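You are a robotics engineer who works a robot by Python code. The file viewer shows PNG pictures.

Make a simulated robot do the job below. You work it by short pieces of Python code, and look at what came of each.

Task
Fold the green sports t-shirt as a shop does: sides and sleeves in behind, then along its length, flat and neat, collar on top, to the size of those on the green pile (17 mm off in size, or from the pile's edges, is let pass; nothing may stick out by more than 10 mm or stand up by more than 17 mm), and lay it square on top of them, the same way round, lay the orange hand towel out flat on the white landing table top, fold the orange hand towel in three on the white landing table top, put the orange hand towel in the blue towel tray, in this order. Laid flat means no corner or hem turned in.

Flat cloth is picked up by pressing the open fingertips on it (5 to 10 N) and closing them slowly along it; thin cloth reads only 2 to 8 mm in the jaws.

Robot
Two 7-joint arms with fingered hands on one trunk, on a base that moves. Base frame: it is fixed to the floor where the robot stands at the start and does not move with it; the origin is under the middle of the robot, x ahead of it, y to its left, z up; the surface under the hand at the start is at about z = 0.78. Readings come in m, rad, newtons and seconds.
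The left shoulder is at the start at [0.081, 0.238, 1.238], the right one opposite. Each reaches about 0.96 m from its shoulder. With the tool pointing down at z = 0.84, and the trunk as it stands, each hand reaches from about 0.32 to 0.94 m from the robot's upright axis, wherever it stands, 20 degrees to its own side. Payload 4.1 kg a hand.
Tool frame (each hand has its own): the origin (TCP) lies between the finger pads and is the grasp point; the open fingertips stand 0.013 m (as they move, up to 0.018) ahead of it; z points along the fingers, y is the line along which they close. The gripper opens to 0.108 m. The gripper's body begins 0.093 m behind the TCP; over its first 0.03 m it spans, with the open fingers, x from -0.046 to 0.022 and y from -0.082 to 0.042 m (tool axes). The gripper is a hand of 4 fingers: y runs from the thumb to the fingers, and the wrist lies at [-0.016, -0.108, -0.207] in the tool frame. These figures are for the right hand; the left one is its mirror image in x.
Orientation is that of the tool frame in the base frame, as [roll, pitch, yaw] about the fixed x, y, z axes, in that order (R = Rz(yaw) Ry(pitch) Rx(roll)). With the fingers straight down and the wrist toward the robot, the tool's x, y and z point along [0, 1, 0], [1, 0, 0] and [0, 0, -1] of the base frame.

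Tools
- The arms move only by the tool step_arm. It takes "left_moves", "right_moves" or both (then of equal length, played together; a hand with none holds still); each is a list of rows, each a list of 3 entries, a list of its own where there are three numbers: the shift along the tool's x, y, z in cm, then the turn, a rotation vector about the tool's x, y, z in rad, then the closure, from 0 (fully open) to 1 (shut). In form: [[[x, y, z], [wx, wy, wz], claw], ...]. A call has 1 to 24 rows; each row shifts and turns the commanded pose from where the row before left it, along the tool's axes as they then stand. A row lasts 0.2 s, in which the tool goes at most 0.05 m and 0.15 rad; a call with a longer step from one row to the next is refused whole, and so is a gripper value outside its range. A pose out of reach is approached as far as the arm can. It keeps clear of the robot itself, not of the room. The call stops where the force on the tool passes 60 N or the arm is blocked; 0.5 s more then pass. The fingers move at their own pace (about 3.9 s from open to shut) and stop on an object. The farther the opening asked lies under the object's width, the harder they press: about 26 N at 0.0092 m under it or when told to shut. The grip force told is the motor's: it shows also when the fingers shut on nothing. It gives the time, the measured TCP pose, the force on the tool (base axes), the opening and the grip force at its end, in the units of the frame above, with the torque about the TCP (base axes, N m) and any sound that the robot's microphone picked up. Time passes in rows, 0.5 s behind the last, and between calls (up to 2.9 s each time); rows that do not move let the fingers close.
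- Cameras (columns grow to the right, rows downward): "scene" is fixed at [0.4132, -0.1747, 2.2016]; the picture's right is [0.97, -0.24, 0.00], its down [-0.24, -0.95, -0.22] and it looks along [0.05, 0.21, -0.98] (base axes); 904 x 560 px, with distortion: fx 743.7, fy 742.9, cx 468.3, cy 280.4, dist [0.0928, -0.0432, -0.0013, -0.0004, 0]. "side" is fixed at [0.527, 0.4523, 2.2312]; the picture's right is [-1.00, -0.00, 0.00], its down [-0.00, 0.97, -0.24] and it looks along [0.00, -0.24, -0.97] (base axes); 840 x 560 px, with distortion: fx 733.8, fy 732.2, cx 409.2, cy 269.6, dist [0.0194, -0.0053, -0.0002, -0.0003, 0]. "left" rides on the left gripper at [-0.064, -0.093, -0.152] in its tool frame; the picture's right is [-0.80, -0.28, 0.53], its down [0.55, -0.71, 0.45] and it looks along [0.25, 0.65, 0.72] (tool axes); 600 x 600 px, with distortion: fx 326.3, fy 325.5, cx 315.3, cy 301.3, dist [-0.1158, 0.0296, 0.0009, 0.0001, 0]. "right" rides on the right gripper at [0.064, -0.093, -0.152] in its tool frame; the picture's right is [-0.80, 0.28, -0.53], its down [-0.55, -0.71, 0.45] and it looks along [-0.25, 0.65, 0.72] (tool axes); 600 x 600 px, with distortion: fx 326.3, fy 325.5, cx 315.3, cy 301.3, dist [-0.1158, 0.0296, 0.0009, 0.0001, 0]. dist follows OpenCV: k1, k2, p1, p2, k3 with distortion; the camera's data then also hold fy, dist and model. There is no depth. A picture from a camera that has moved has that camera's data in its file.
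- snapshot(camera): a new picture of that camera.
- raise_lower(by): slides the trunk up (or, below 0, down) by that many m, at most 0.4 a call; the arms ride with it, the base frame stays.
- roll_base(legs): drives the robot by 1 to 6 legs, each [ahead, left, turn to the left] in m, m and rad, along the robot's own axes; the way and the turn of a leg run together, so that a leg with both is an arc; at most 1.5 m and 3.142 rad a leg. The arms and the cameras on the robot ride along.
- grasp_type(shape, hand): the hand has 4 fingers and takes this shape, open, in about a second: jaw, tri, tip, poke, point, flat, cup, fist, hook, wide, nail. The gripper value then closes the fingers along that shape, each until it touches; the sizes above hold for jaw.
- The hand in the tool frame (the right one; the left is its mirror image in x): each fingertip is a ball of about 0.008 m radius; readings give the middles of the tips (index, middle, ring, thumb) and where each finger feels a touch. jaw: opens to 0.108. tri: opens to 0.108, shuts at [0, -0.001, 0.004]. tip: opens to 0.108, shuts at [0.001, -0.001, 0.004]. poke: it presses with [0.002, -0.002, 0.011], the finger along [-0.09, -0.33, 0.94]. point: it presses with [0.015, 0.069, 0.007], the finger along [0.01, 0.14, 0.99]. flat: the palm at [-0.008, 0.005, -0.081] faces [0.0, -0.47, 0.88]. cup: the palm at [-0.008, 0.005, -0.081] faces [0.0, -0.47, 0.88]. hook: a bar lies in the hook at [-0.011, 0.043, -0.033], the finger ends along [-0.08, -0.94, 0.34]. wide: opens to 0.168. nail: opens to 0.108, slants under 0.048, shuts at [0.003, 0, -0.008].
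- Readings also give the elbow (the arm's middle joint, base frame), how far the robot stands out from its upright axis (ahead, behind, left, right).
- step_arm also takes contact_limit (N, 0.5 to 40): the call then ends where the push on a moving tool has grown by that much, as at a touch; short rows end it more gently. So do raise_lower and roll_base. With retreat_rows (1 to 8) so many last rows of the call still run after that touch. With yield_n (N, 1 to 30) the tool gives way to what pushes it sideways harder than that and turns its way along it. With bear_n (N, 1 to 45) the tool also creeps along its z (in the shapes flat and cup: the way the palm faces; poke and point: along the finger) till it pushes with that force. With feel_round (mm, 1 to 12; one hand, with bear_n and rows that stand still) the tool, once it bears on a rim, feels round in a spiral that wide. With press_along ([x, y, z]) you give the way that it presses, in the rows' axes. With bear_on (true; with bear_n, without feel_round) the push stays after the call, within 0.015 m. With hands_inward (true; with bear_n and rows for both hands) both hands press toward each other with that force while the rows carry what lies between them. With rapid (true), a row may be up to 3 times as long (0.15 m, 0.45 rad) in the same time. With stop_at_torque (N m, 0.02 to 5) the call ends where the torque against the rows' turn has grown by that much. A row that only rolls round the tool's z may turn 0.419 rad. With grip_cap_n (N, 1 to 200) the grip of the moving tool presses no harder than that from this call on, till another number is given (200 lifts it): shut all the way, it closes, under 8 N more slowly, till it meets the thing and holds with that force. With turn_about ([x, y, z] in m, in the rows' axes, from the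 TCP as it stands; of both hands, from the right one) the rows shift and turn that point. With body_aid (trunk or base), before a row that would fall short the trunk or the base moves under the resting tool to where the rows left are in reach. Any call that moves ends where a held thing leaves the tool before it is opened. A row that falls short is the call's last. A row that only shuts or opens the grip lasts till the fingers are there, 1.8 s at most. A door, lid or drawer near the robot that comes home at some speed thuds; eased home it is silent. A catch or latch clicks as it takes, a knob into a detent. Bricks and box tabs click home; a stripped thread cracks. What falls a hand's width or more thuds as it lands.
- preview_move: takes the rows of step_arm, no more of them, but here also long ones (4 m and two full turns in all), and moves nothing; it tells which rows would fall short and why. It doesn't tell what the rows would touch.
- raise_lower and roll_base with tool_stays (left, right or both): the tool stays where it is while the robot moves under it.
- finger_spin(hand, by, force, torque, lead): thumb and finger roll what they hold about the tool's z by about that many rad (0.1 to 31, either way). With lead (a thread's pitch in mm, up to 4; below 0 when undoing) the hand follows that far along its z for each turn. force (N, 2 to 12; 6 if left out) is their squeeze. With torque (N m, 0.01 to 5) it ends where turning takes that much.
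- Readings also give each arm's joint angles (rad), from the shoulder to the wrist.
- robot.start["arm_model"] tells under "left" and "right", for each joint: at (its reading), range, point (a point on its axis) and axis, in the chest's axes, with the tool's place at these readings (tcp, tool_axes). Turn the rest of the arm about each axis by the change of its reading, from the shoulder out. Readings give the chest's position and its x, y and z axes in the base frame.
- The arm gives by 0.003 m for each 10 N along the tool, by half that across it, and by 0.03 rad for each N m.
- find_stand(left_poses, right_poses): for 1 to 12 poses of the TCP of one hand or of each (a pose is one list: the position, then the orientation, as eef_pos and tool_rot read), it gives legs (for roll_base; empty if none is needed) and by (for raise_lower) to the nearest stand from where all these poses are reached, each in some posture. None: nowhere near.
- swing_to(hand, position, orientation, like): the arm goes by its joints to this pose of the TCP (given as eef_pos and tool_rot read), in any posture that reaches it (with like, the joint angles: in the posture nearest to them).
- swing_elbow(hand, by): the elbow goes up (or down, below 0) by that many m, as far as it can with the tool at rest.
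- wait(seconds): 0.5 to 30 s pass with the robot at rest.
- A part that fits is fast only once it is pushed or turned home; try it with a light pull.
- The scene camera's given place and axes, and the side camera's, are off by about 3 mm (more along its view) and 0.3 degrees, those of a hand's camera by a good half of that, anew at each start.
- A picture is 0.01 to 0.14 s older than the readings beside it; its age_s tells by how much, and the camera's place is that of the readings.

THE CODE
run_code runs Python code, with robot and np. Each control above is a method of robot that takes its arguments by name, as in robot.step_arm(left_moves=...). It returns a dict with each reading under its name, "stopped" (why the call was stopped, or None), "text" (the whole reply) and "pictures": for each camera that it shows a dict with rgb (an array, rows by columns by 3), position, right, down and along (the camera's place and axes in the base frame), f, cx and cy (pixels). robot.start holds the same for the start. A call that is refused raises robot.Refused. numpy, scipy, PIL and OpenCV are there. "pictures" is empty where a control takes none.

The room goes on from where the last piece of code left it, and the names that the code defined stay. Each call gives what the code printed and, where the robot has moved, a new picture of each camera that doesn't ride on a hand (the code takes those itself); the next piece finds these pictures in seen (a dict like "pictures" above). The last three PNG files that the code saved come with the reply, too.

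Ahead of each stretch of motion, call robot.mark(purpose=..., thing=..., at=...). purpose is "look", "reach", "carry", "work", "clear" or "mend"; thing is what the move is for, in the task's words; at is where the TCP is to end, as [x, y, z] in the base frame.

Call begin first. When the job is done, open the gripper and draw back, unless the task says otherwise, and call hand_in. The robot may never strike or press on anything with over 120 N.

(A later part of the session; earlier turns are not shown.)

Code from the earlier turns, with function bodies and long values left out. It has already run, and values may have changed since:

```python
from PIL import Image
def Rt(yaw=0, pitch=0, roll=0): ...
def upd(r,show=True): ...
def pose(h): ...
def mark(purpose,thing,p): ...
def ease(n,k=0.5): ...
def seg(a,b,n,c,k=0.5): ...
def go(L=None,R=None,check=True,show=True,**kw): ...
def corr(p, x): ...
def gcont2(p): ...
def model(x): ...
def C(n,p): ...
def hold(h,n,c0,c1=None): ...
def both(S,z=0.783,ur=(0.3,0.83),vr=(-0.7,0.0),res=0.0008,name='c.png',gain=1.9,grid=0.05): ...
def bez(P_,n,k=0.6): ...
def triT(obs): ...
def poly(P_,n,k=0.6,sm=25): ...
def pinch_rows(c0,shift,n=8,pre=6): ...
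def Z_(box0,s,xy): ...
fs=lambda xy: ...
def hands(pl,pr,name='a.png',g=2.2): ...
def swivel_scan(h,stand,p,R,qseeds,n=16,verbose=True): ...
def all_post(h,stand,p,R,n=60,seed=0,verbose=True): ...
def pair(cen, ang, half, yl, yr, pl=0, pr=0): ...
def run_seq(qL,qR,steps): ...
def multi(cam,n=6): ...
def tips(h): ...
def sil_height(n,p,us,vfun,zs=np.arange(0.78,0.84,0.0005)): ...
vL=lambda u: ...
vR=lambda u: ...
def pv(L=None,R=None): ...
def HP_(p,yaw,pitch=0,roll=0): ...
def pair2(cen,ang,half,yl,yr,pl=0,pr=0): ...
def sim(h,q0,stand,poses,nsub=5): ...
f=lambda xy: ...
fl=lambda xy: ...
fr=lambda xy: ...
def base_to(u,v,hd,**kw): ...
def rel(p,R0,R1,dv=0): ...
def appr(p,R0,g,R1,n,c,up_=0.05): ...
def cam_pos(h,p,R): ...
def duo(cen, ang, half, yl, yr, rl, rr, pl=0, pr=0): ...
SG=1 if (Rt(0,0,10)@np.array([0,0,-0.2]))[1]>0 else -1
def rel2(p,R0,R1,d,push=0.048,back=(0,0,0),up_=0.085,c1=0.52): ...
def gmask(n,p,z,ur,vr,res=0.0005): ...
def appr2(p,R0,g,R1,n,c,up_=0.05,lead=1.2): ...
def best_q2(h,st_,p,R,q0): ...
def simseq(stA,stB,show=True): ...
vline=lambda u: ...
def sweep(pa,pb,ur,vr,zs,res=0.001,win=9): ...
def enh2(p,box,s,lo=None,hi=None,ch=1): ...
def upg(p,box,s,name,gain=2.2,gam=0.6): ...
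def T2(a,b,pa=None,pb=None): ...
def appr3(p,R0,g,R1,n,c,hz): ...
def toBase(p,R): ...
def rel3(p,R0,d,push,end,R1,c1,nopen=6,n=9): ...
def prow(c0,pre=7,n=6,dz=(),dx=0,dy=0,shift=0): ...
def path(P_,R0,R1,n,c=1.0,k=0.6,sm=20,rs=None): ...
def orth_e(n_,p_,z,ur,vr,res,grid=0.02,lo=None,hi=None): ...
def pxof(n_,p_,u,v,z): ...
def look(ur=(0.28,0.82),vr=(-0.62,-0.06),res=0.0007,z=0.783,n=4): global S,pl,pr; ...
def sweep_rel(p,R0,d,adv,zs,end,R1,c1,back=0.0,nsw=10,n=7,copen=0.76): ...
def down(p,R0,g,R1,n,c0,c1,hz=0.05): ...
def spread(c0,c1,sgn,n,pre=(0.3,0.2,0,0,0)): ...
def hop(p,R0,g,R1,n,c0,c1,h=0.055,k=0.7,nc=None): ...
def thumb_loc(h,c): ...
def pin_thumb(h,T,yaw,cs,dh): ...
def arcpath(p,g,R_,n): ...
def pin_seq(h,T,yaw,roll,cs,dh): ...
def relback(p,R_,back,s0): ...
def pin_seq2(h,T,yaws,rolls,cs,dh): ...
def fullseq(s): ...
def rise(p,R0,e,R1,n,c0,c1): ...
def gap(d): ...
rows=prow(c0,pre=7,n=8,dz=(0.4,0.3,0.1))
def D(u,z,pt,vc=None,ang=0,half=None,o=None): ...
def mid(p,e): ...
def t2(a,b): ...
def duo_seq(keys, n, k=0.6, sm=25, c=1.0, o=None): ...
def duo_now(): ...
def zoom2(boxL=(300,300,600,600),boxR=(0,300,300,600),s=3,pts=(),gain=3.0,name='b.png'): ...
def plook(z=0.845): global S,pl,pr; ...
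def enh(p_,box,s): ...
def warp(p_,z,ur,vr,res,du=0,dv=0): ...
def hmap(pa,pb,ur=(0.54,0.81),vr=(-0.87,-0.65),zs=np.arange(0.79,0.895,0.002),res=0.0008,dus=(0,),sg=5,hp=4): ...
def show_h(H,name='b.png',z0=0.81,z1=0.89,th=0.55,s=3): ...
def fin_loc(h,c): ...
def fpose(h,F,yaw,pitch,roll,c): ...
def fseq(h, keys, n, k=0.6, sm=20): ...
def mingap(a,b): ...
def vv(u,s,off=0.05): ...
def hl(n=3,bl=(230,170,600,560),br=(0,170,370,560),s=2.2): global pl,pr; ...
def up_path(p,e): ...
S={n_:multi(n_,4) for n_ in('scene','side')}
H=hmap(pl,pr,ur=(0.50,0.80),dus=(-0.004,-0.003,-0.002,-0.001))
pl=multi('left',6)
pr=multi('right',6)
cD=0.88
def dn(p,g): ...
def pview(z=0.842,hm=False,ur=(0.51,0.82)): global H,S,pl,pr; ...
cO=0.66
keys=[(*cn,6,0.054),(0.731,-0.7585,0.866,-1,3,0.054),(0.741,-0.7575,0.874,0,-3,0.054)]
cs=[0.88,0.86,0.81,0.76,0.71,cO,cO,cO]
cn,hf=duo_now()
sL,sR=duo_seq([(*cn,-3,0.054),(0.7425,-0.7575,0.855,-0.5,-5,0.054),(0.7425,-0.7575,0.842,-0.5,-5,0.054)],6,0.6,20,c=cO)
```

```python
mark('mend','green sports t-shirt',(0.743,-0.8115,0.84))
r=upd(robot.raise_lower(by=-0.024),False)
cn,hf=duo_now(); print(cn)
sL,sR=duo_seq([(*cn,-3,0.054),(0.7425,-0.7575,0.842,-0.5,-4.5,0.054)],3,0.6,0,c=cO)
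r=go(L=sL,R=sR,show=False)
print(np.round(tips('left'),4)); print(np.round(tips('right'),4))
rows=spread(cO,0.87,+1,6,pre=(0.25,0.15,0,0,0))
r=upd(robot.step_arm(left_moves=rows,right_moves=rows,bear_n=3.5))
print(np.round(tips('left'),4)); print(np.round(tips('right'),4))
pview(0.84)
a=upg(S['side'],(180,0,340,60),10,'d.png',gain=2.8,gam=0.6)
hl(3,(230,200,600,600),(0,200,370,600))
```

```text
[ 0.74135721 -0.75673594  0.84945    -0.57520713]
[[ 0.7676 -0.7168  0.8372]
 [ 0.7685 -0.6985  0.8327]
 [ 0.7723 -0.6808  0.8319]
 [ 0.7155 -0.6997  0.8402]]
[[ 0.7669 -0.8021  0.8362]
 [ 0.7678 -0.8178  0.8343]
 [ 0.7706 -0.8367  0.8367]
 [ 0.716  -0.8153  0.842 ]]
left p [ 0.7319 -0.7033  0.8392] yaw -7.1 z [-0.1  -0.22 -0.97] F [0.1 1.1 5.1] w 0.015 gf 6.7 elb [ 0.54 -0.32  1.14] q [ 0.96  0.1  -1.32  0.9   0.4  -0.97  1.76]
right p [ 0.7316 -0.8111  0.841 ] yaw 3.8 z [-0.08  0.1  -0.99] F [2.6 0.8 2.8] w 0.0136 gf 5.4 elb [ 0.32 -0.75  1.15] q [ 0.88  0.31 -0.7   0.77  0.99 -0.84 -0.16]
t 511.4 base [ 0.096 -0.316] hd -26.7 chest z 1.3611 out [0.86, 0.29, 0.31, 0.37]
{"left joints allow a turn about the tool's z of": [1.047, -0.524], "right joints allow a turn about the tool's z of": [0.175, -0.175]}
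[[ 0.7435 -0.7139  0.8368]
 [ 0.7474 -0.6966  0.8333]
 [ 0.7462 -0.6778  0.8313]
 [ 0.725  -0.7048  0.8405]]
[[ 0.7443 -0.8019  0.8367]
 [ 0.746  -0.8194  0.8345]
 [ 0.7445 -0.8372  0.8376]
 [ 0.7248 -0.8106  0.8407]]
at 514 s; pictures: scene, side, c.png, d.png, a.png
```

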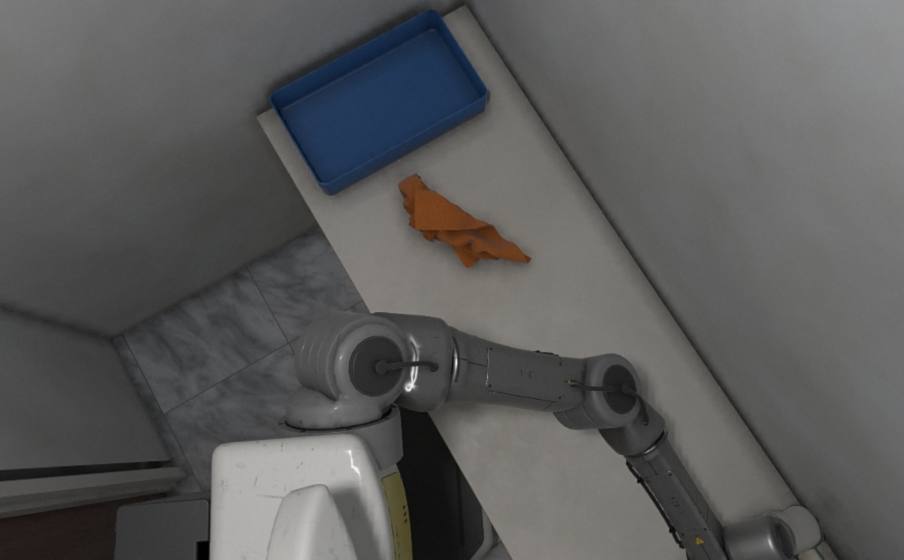

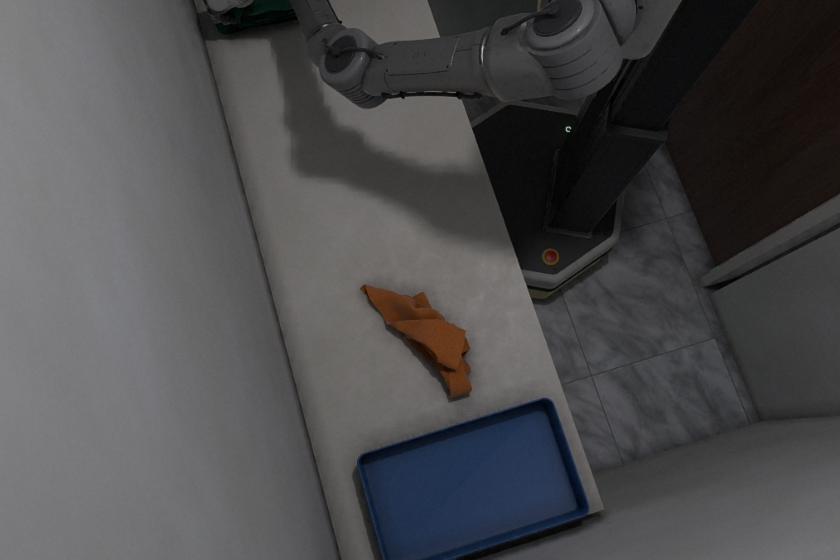

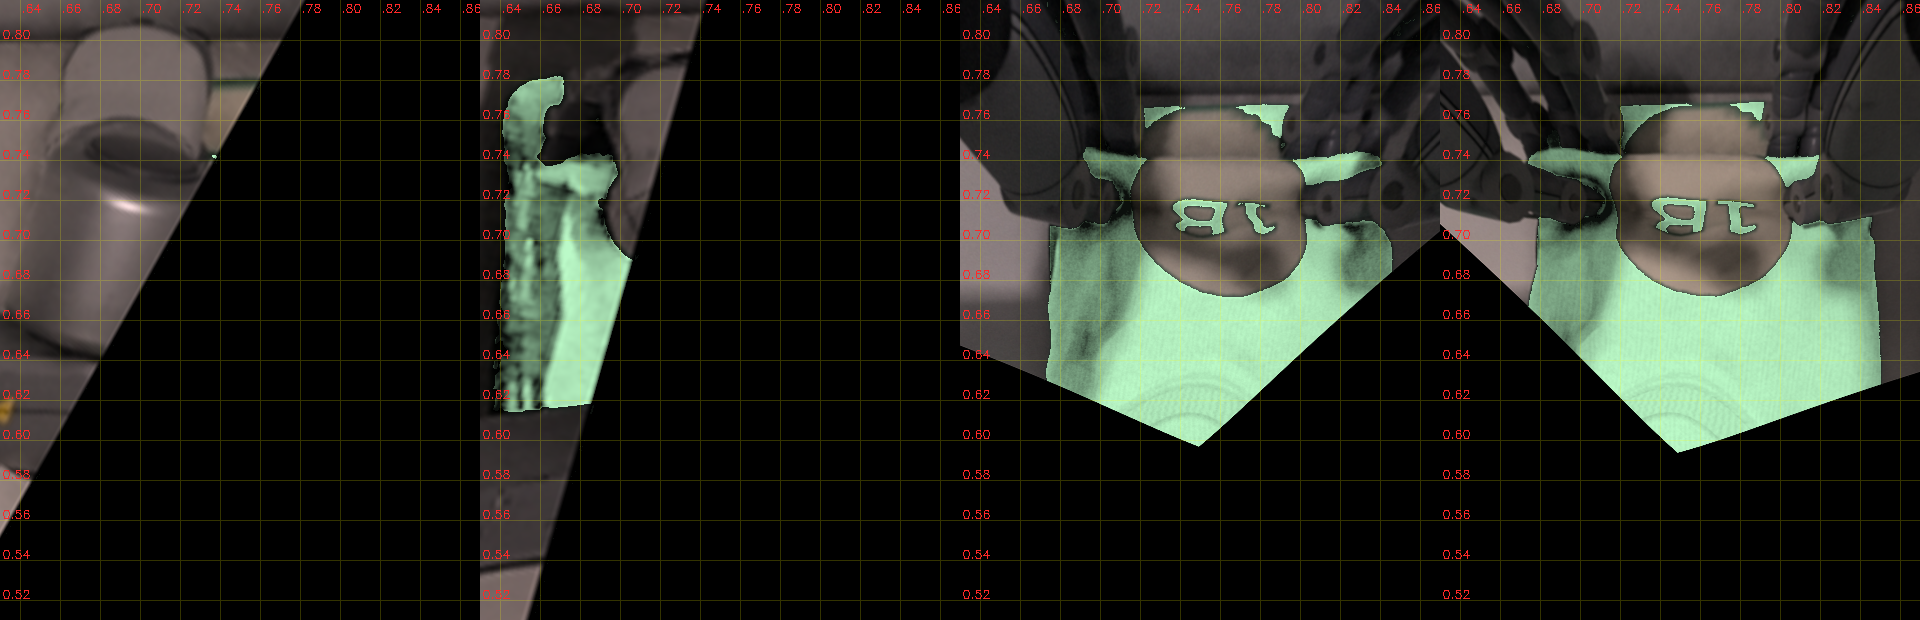

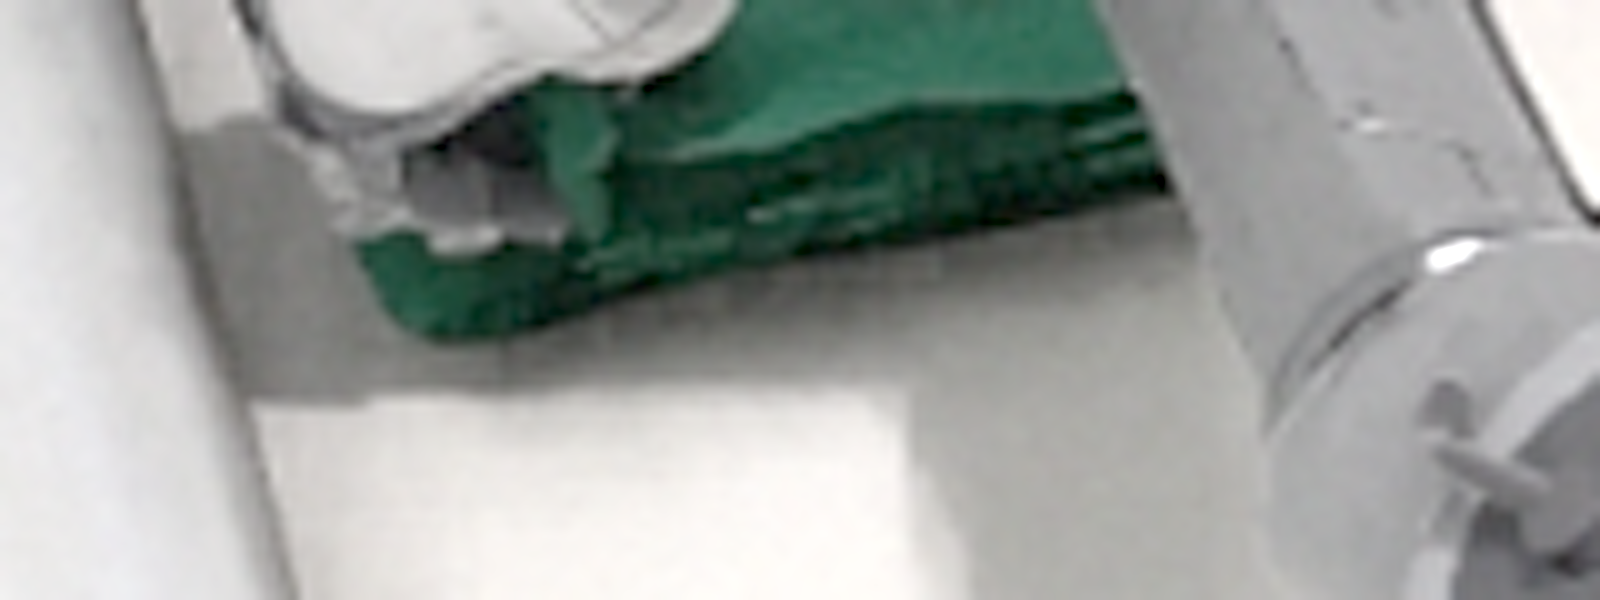

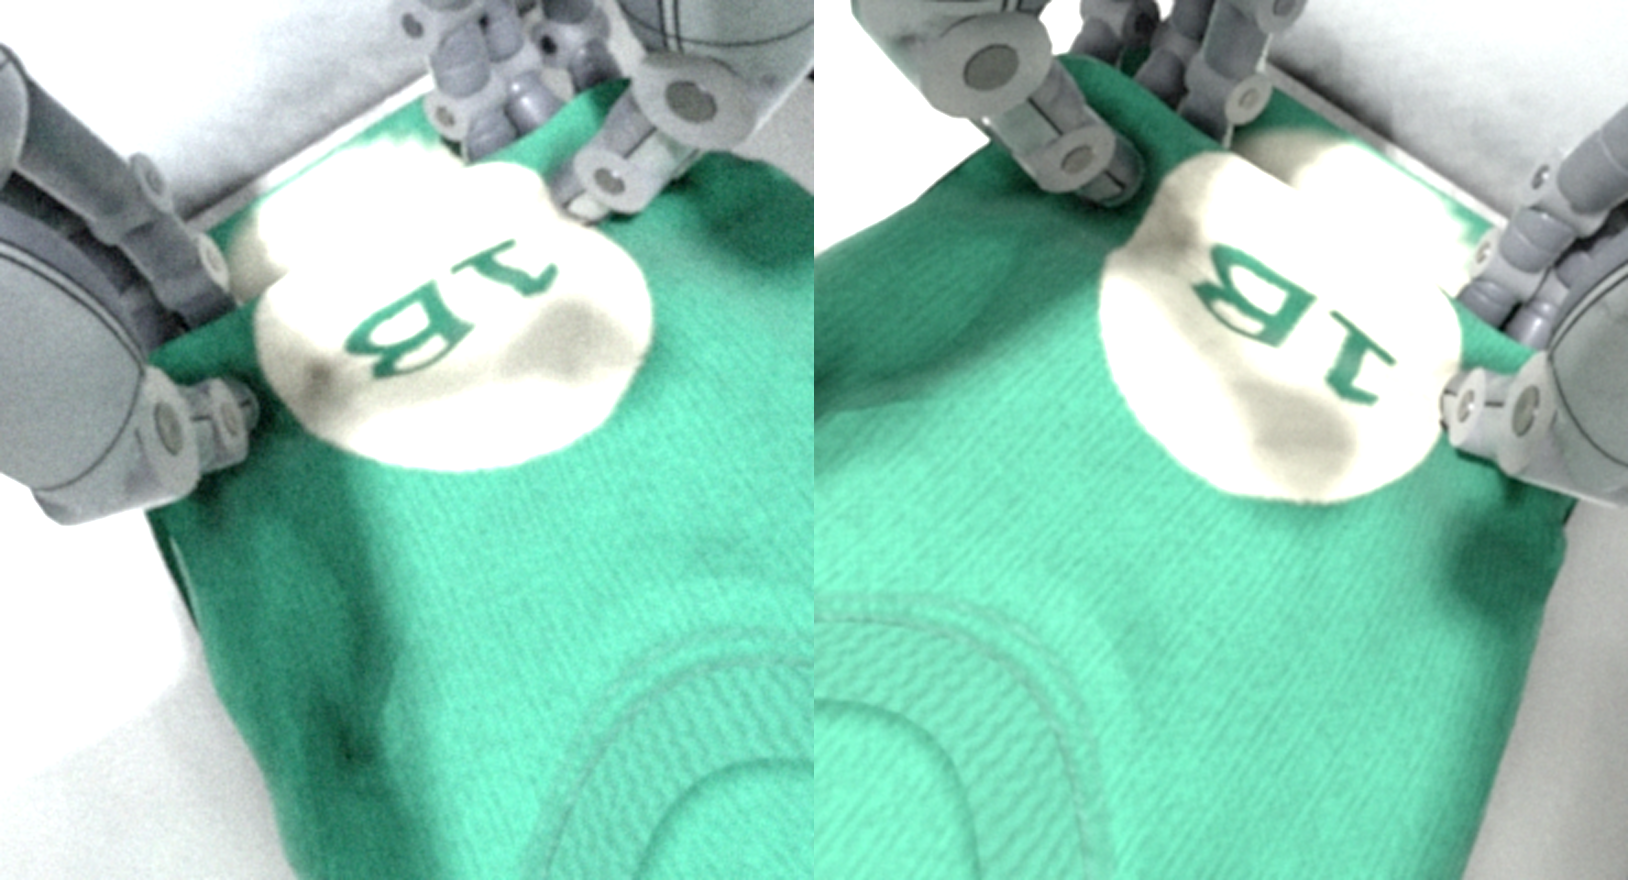

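```python
cn,hf=duo_now(); print(cn)
keys=[(*cn,-4.5,0.054),(0.736,-0.7565,0.851,0.3,0,0.054),(0.752,-0.754,0.853,2,9,0.054),(0.764,-0.7525,0.850,3,14,0.054)]
sL,sR=duo_seq(keys,10,0.6,30,c=0.87)
mark('carry','green sports t-shirt',sR[-1][0])
r=go(L=sL,R=sR)
print(np.round(tips('left'),4)); print(np.round(tips('right'),4))
pview(0.84)
a=upg(S['side'],(180,0,340,60),10,'d.png',gain=2.8,gam=0.6)
hl(3,(230,200,600,600),(0,200,370,600))
```

```text
[ 0.73172227 -0.7572028   0.8401     -0.16547006]
left p [ 0.7596 -0.6996  0.8493] yaw -4.2 z [ 0.21 -0.24 -0.95] F [-2.1 -3.  -0.2] w 0.0136 gf 0.6 elb [ 0.53 -0.31  1.13] q [ 0.92  0.08 -1.41  0.85  0.   -1.01  2.03]
right p [ 0.7658 -0.8071  0.8475] yaw 6.8 z [ 0.22  0.13 -0.97] F [-1.1 -0.6 -1.4] w 0.0119 gf 0.6 elb [ 0.31 -0.75  1.13] q [ 0.82  0.32 -0.61  0.8   1.18 -0.58 -0.46]
t 516.0 base [ 0.096 -0.316] hd -26.7 chest z 1.361 out [0.87, 0.29, 0.31, 0.38]
{"left joints allow a turn about the tool's z of": [1.745, -0.524], "right joints allow a turn about the tool's z of": [0.0, 0.0]}
[[ 0.7726 -0.7106  0.8513]
 [ 0.7755 -0.692   0.8474]
 [ 0.7718 -0.6741  0.8457]
 [ 0.7456 -0.6989  0.843 ]]
[[ 0.777  -0.7971  0.8474]
 [ 0.7806 -0.815   0.8459]
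 [ 0.7777 -0.8326  0.8465]
 [ 0.7535 -0.808   0.8405]]
at 518 s; pictures: scene, side, c.png, d.png, a.png
```

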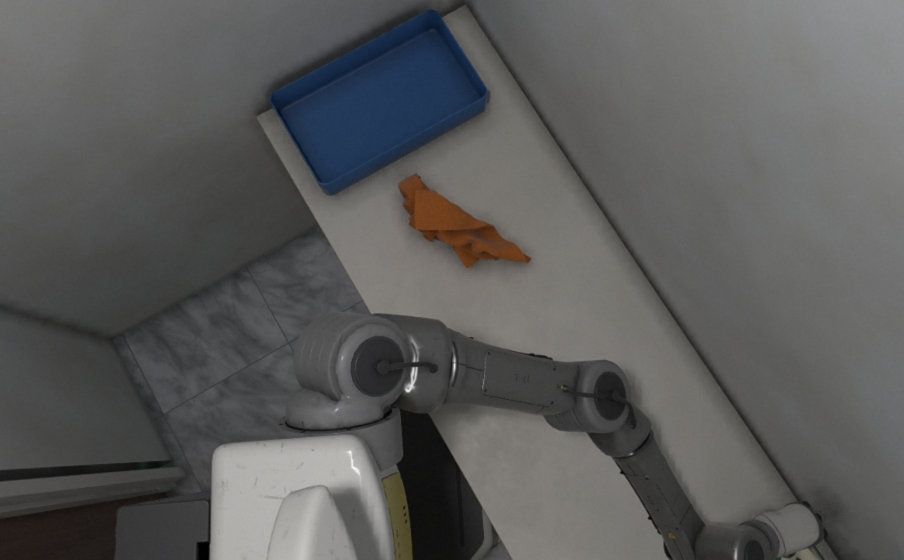

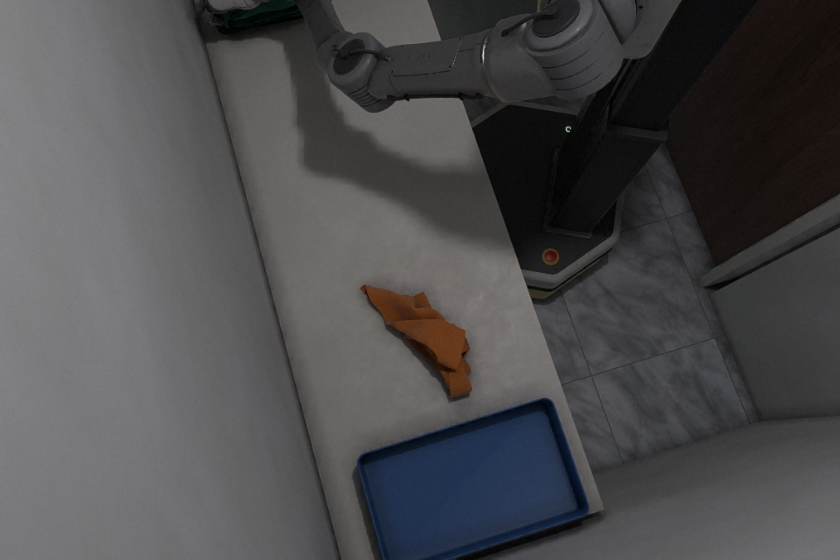

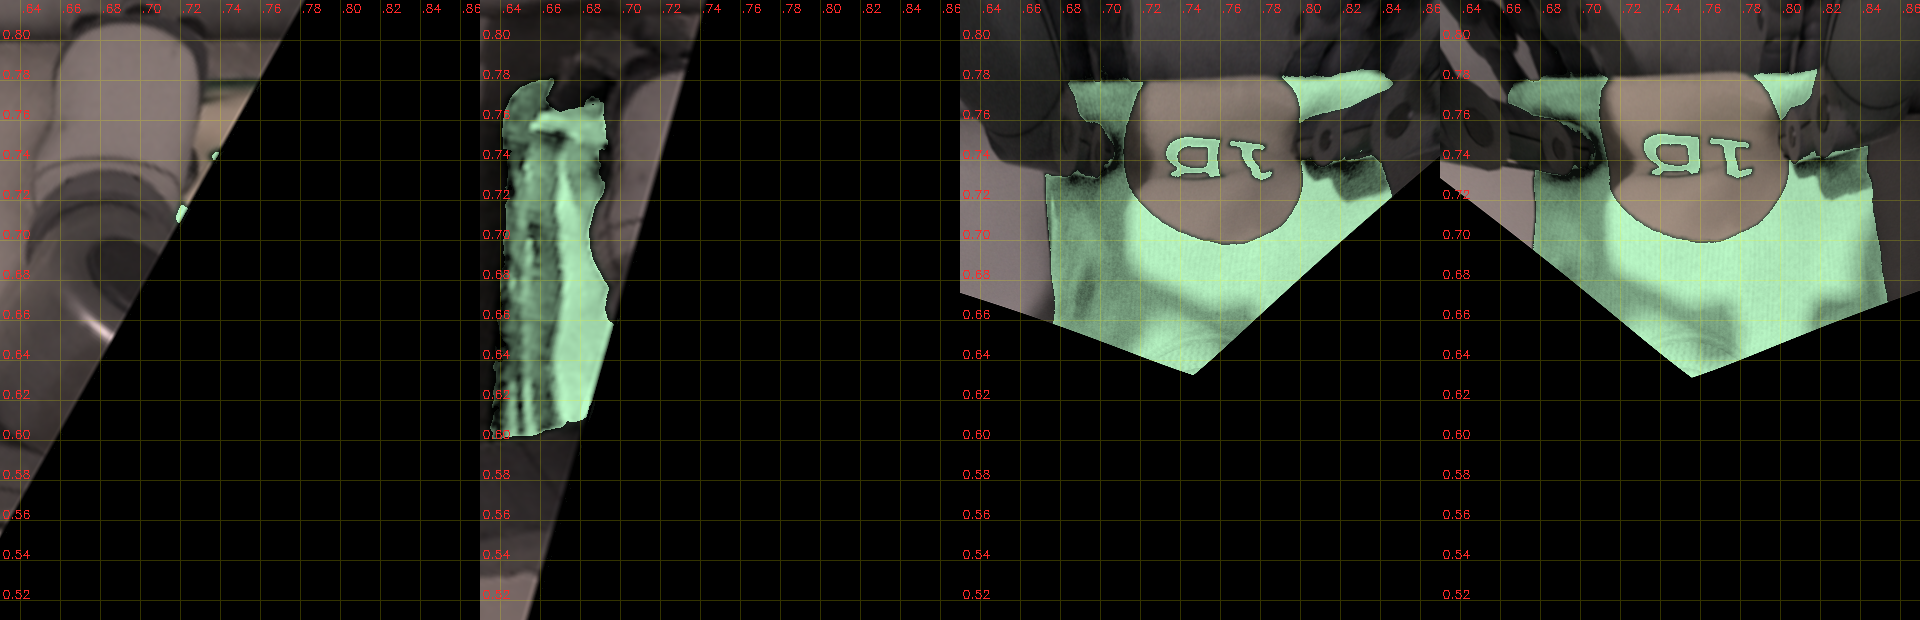

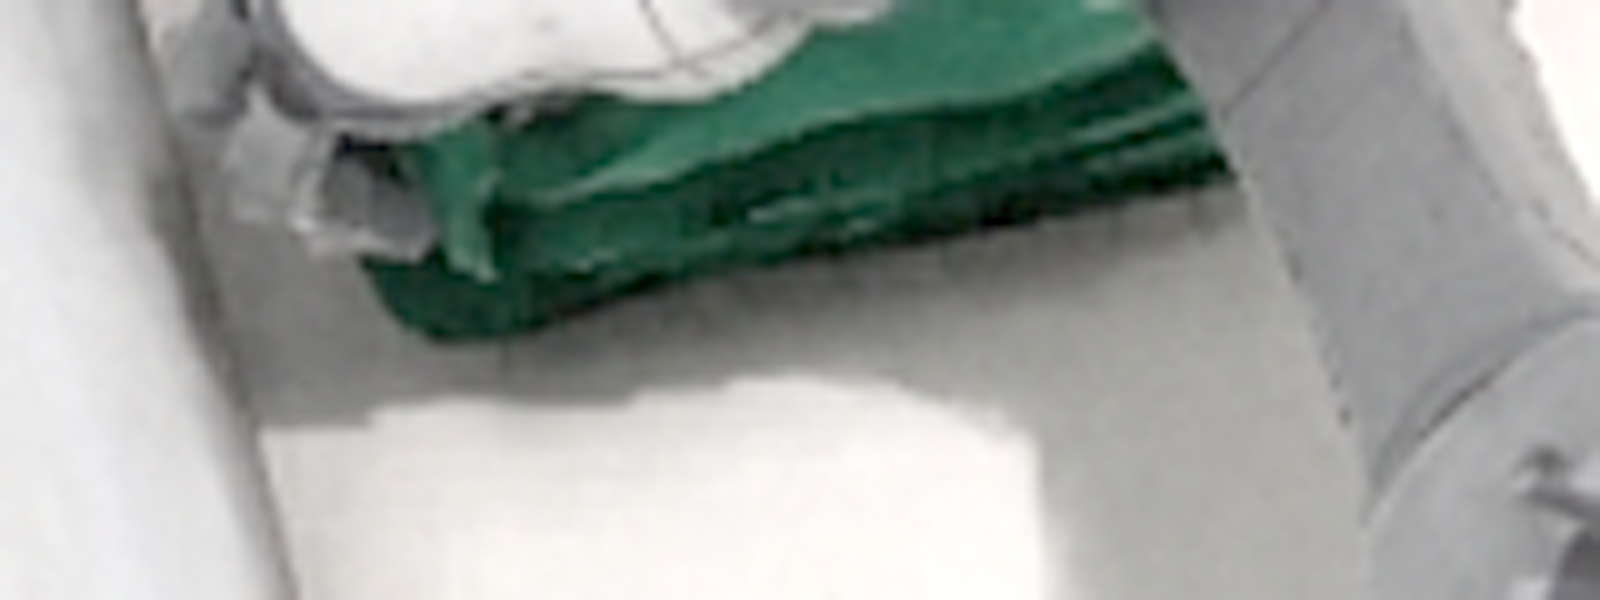

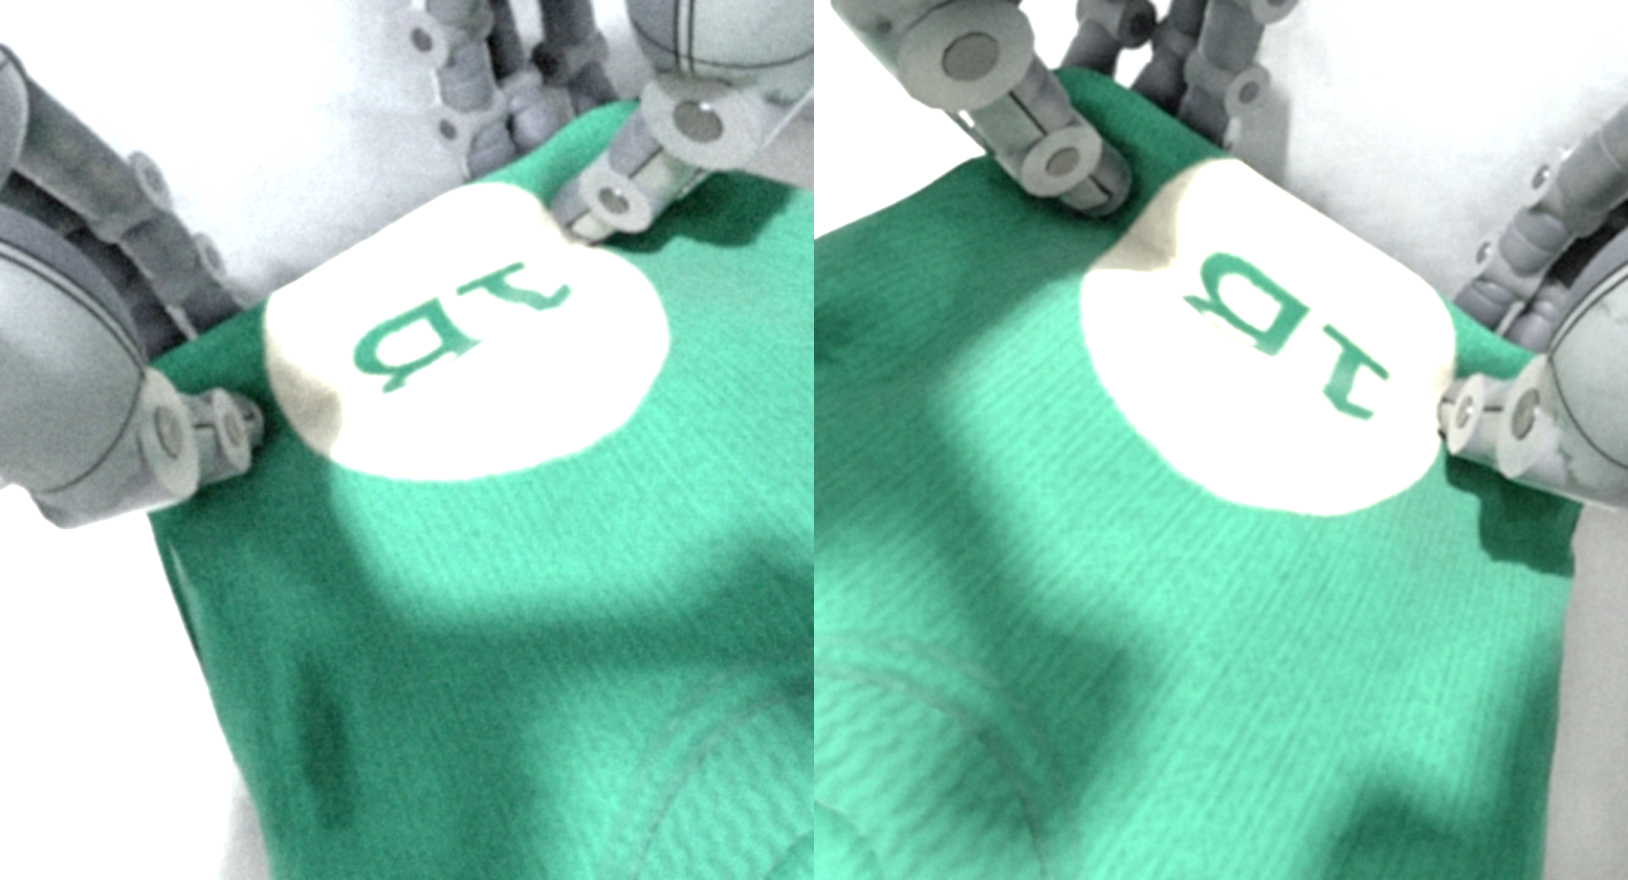

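```python
def tpose(h,T,yaw,pitch,roll,c):
    R_=Rt(yaw,pitch,SG*roll if h=='left' else -SG*roll); return (np.array(T,float)-R_@thumb_loc(h,c),R_,float(c))
sq={}
for h,yw,rl in (('left',-4,13),('right',7,6)):
    p,R_=pose(h); T=p+R_@thumb_loc(h,0.87)
    sq[h]=[tpose(h,T+[0,0,dz],yw,pt,rl,c) for pt,c,dz in ((15,0.83,0),(18,0.79,0),(22,0.75,0),(27,0.71,0),(31,0.68,0.001),(33,0.66,0.003),(33,0.66,0.008),(32,0.66,0.018))]
eL,eR=duo((0.665,vline(0.665),0.94),2,0.062,-9,8,13,7,-6,-6)
for h,e in (('left',eL),('right',eR)):
    p,R_,c=sq[h][-1]; sq[h]+=path([p,p+[-0.006,0,0.04],np.r_[e[0][0]+0.03,e[0][1:]],e[0]],R_,e[1],12,np.linspace(0.66,0.5,12),0.5,40)
print('gap',mingap(sq['left'],sq['right']),'max finger u',max((p+R_@fin_loc('right',c))[0] for p,R_,c in sq['right']))
mark('clear','green sports t-shirt',eR[0])
r=go(L=sq['left'],R=sq['right'])
pview(0.842,hm=True)
hl(4,(230,200,600,600),(0,200,370,600))
```

```text
gap 0.056710916980682854 max finger u 0.7984208569967886
left p [ 0.663  -0.6958  0.9394] yaw -6.8 z [-0.12 -0.21 -0.97] F [-2.8  1.4 -0.5] w 0.0532 gf 0.1 elb [ 0.56 -0.28  1.15] q [ 0.94  0.21 -1.2   1.41  0.37 -1.4   1.8 ]
right p [ 0.6663 -0.8199  0.9402] yaw 9.9 z [-0.13  0.1  -0.99] F [ 0.3 -0.5 -1. ] w 0.0532 gf 0.0 elb [ 0.24 -0.83  1.16] q [ 0.78  0.59 -0.68  1.35  1.04 -1.12  0.  ]
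t 523.1 base [ 0.096 -0.316] hd -26.7 chest z 1.3603 out [0.82, 0.29, 0.32, 0.49]
{"left joints allow a turn about the tool's z of": [1.396, -1.047], "right joints allow a turn about the tool's z of": [0.349, -0.873]}
at 523 s; pictures: scene, side, c.png, b.png, a.png
```

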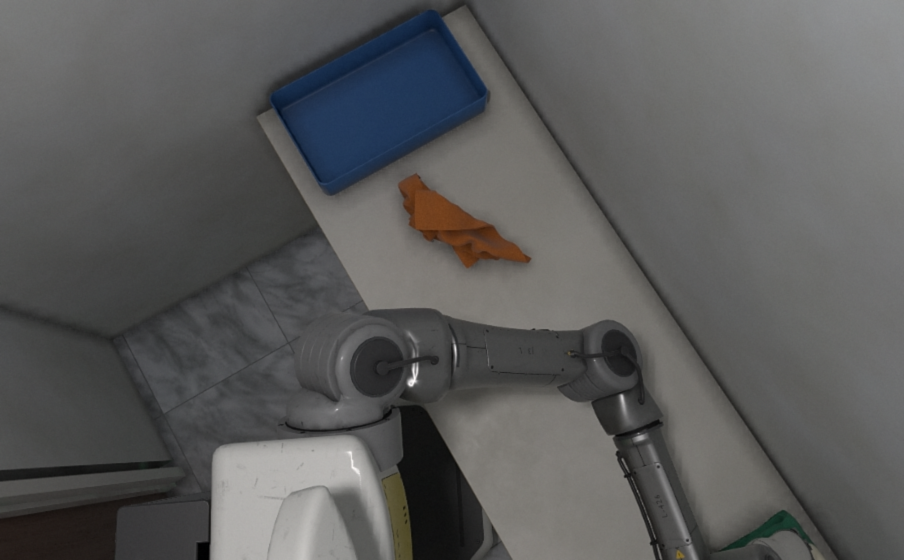

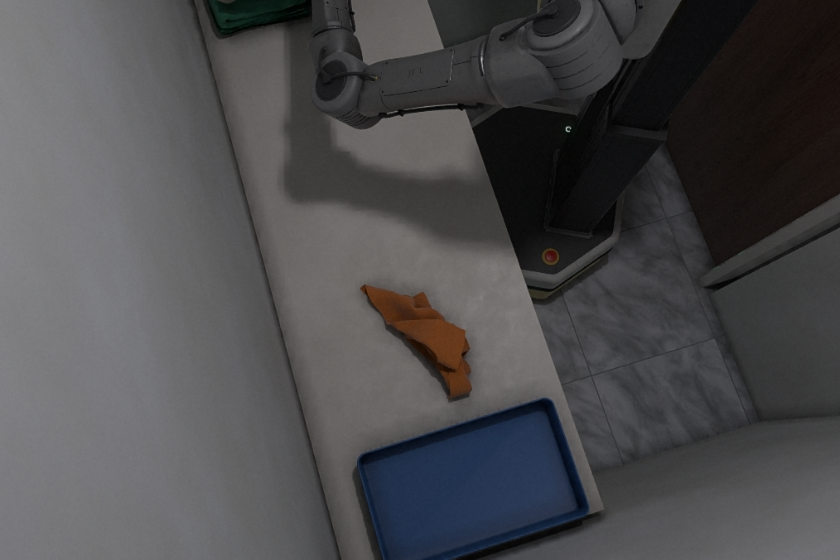

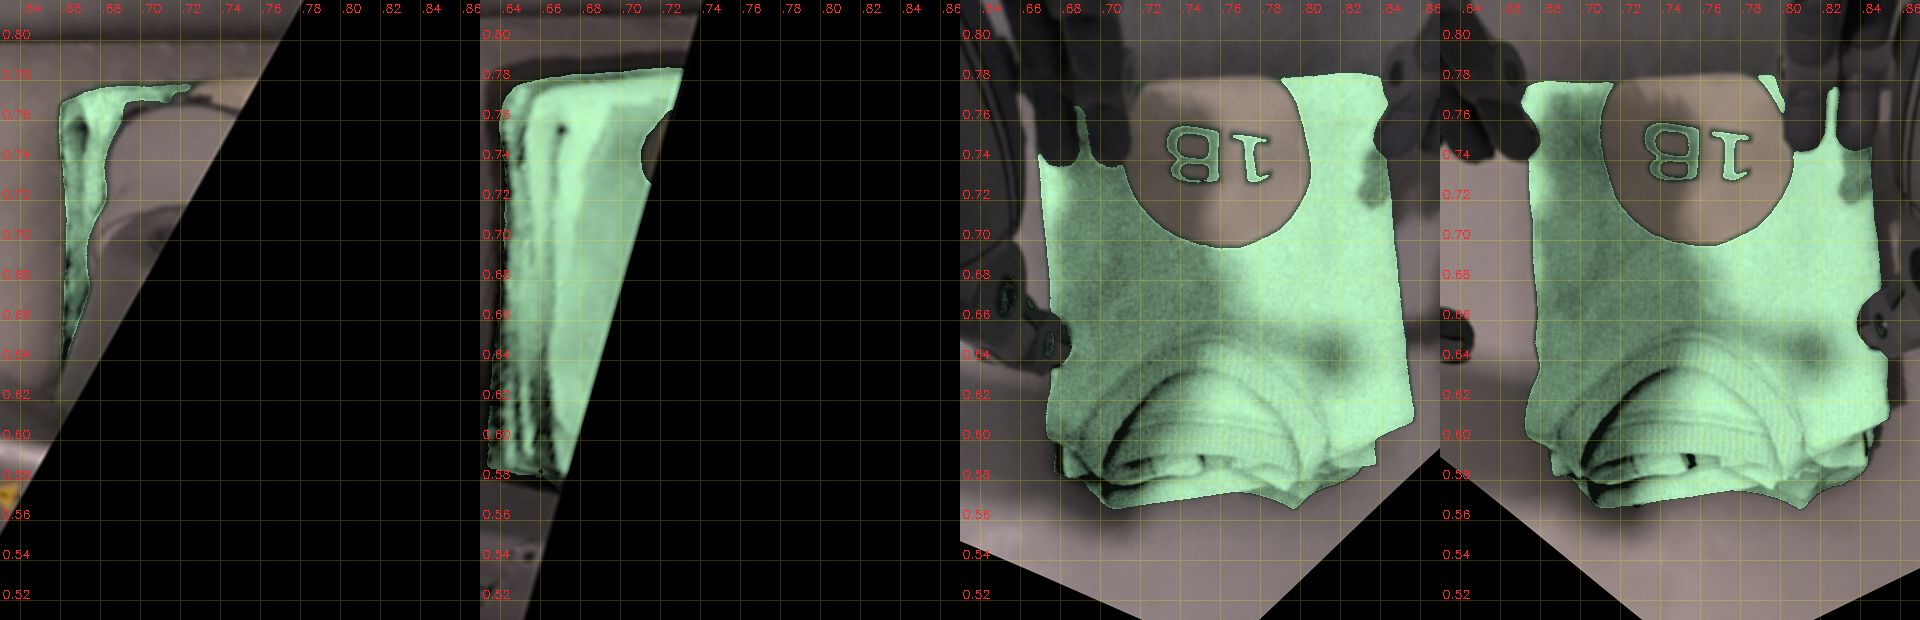

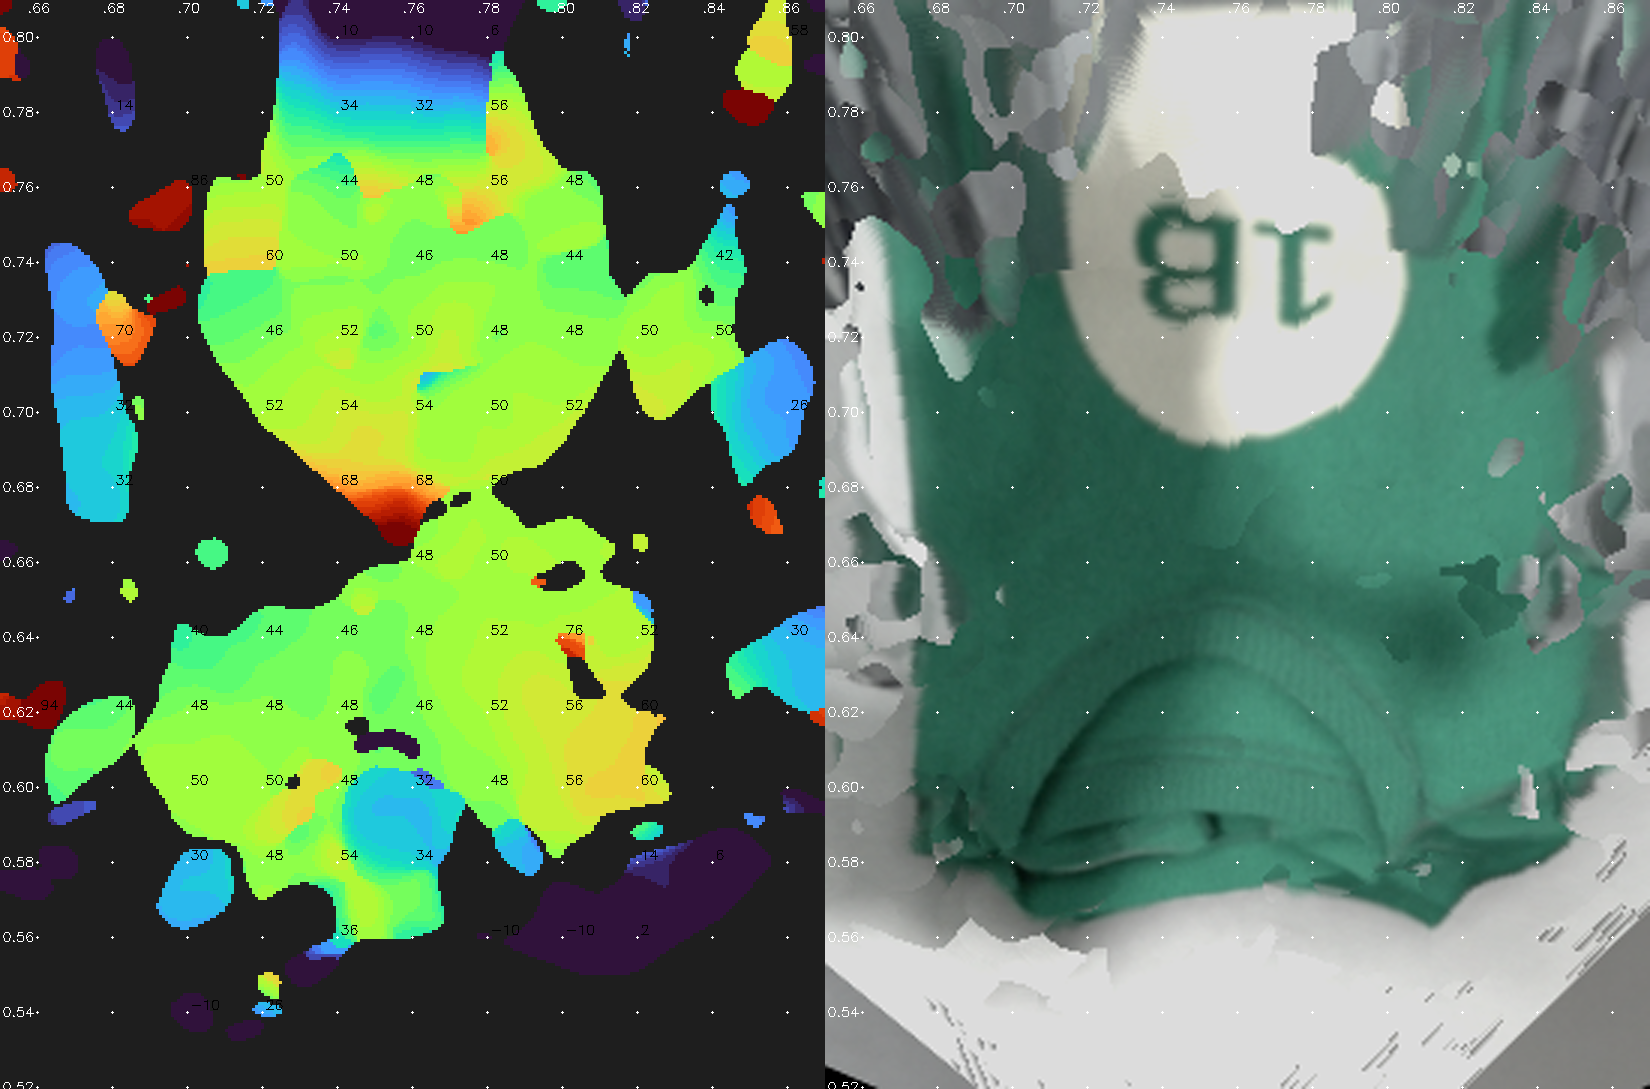

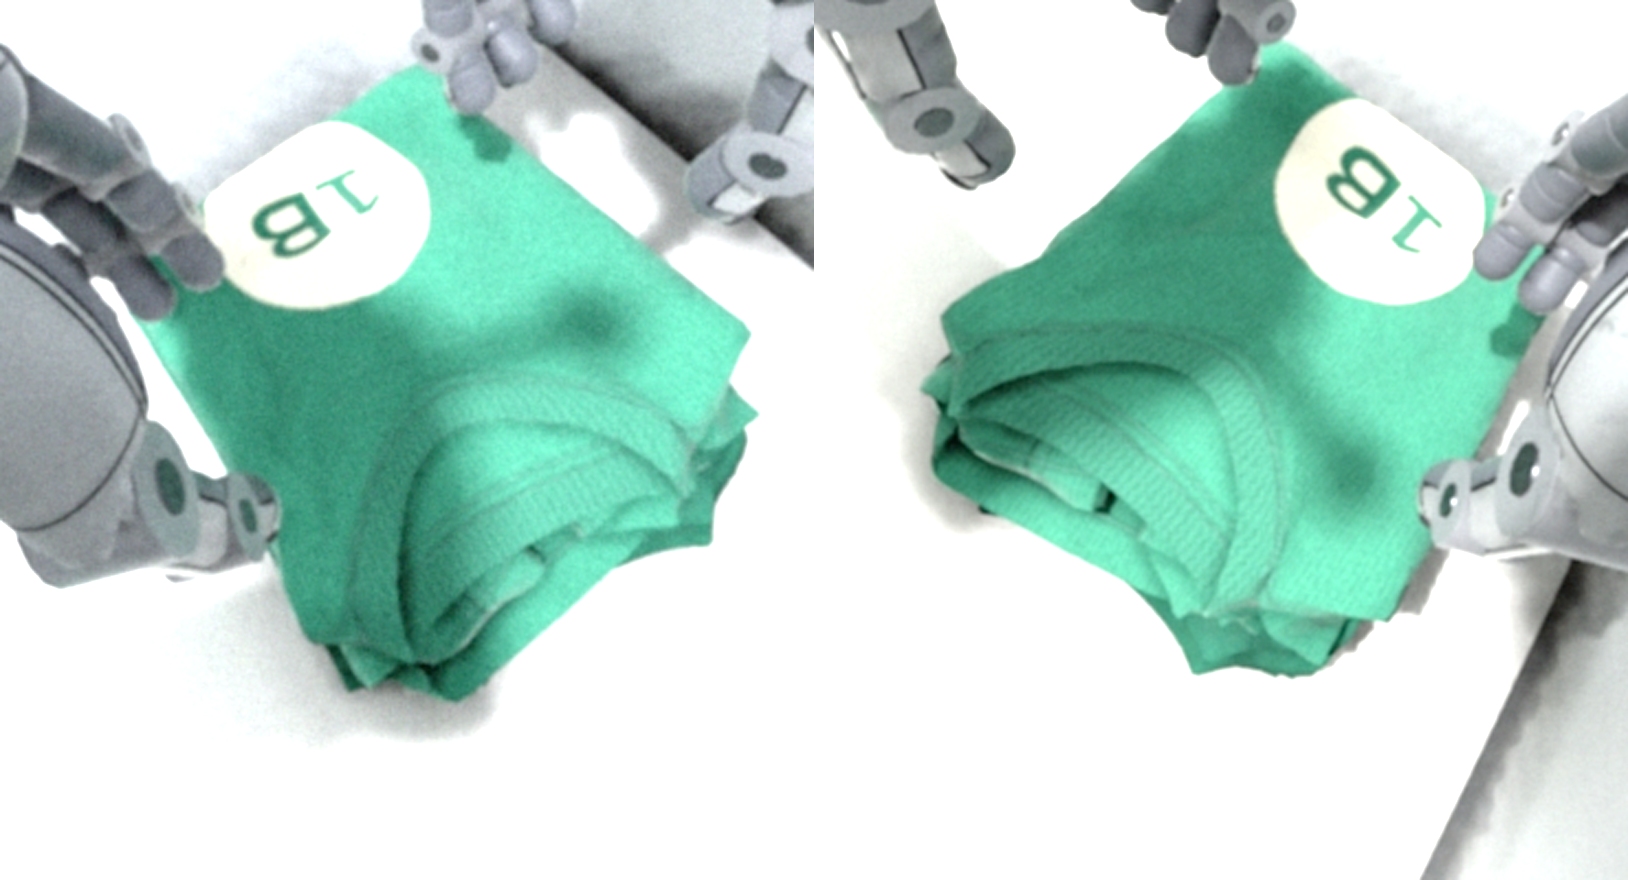

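```python
pL,RL=pose('left'); pR,RR=pose('right'); cS=0.06
gL,gR=duo((0.699,-0.758,0.8455),2,0.054,-7,4,12,7,1.8,1.8)
n=11; cs=np.maximum(cS,0.5-0.053*np.arange(1,n+1))
sL=path(dn(pL,gL[0]),RL,gL[1],n,cs,0.7,40,rs=np.minimum(1,ease(n,0.6)*1.3)); sR=path(dn(pR,gR[0]),RR,gR[1],n,cs,0.7,40,rs=np.minimum(1,ease(n,0.6)*1.3))
sL+=seg(gL,(gL[0]+[-0.040,-0.001,-0.0015],gL[1]),9,cS,0.7); sR+=seg(gR,(gR[0]+[-0.036,-0.001,-0.0015],gR[1]),9,cS,0.7)
print('gap',mingap(sL,sR))
mark('work','green sports t-shirt',sR[-1][0])
r=go(L=sL,R=sR)
print(np.round(tips('left'),4)); print(np.round(tips('right'),4))
pview(0.842)
hl(3,(230,200,600,600),(0,200,370,600))
```

```text
gap 0.05122552856659809
left p [ 0.6568 -0.7047  0.8442] yaw -5.1 z [ 0.01 -0.21 -0.98] F [-2.  -0.4  1.1] w 0.1008 gf 0.1 elb [ 0.52 -0.3   1.11] q [ 0.86  0.08 -1.35  1.13  0.14 -1.22  1.93]
right p [ 0.6661 -0.8131  0.8443] yaw 6.2 z [ 0.02  0.13 -0.99] F [ 2.8 -1.5  1.5] w 0.1004 gf 0.0 elb [ 0.22 -0.8   1.1 ] q [ 0.64  0.5  -0.67  1.23  0.95 -0.82 -0.07]
t 527.6 base [ 0.096 -0.316] hd -26.7 chest z 1.3603 out [0.82, 0.29, 0.31, 0.47]
{"left joints allow a turn about the tool's z of": [2.094, -0.698], "right joints allow a turn about the tool's z of": [0.175, -0.698]}
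[[ 0.7135 -0.719   0.8439]
 [ 0.7153 -0.7023  0.8407]
 [ 0.7184 -0.6829  0.8403]
 [ 0.5987 -0.6921  0.8386]]
[[ 0.722  -0.797   0.8431]
 [ 0.7258 -0.8159  0.8411]
 [ 0.7273 -0.8347  0.843 ]
 [ 0.6088 -0.8259  0.8389]]
at 528 s; pictures: scene, side, c.png, a.png
```

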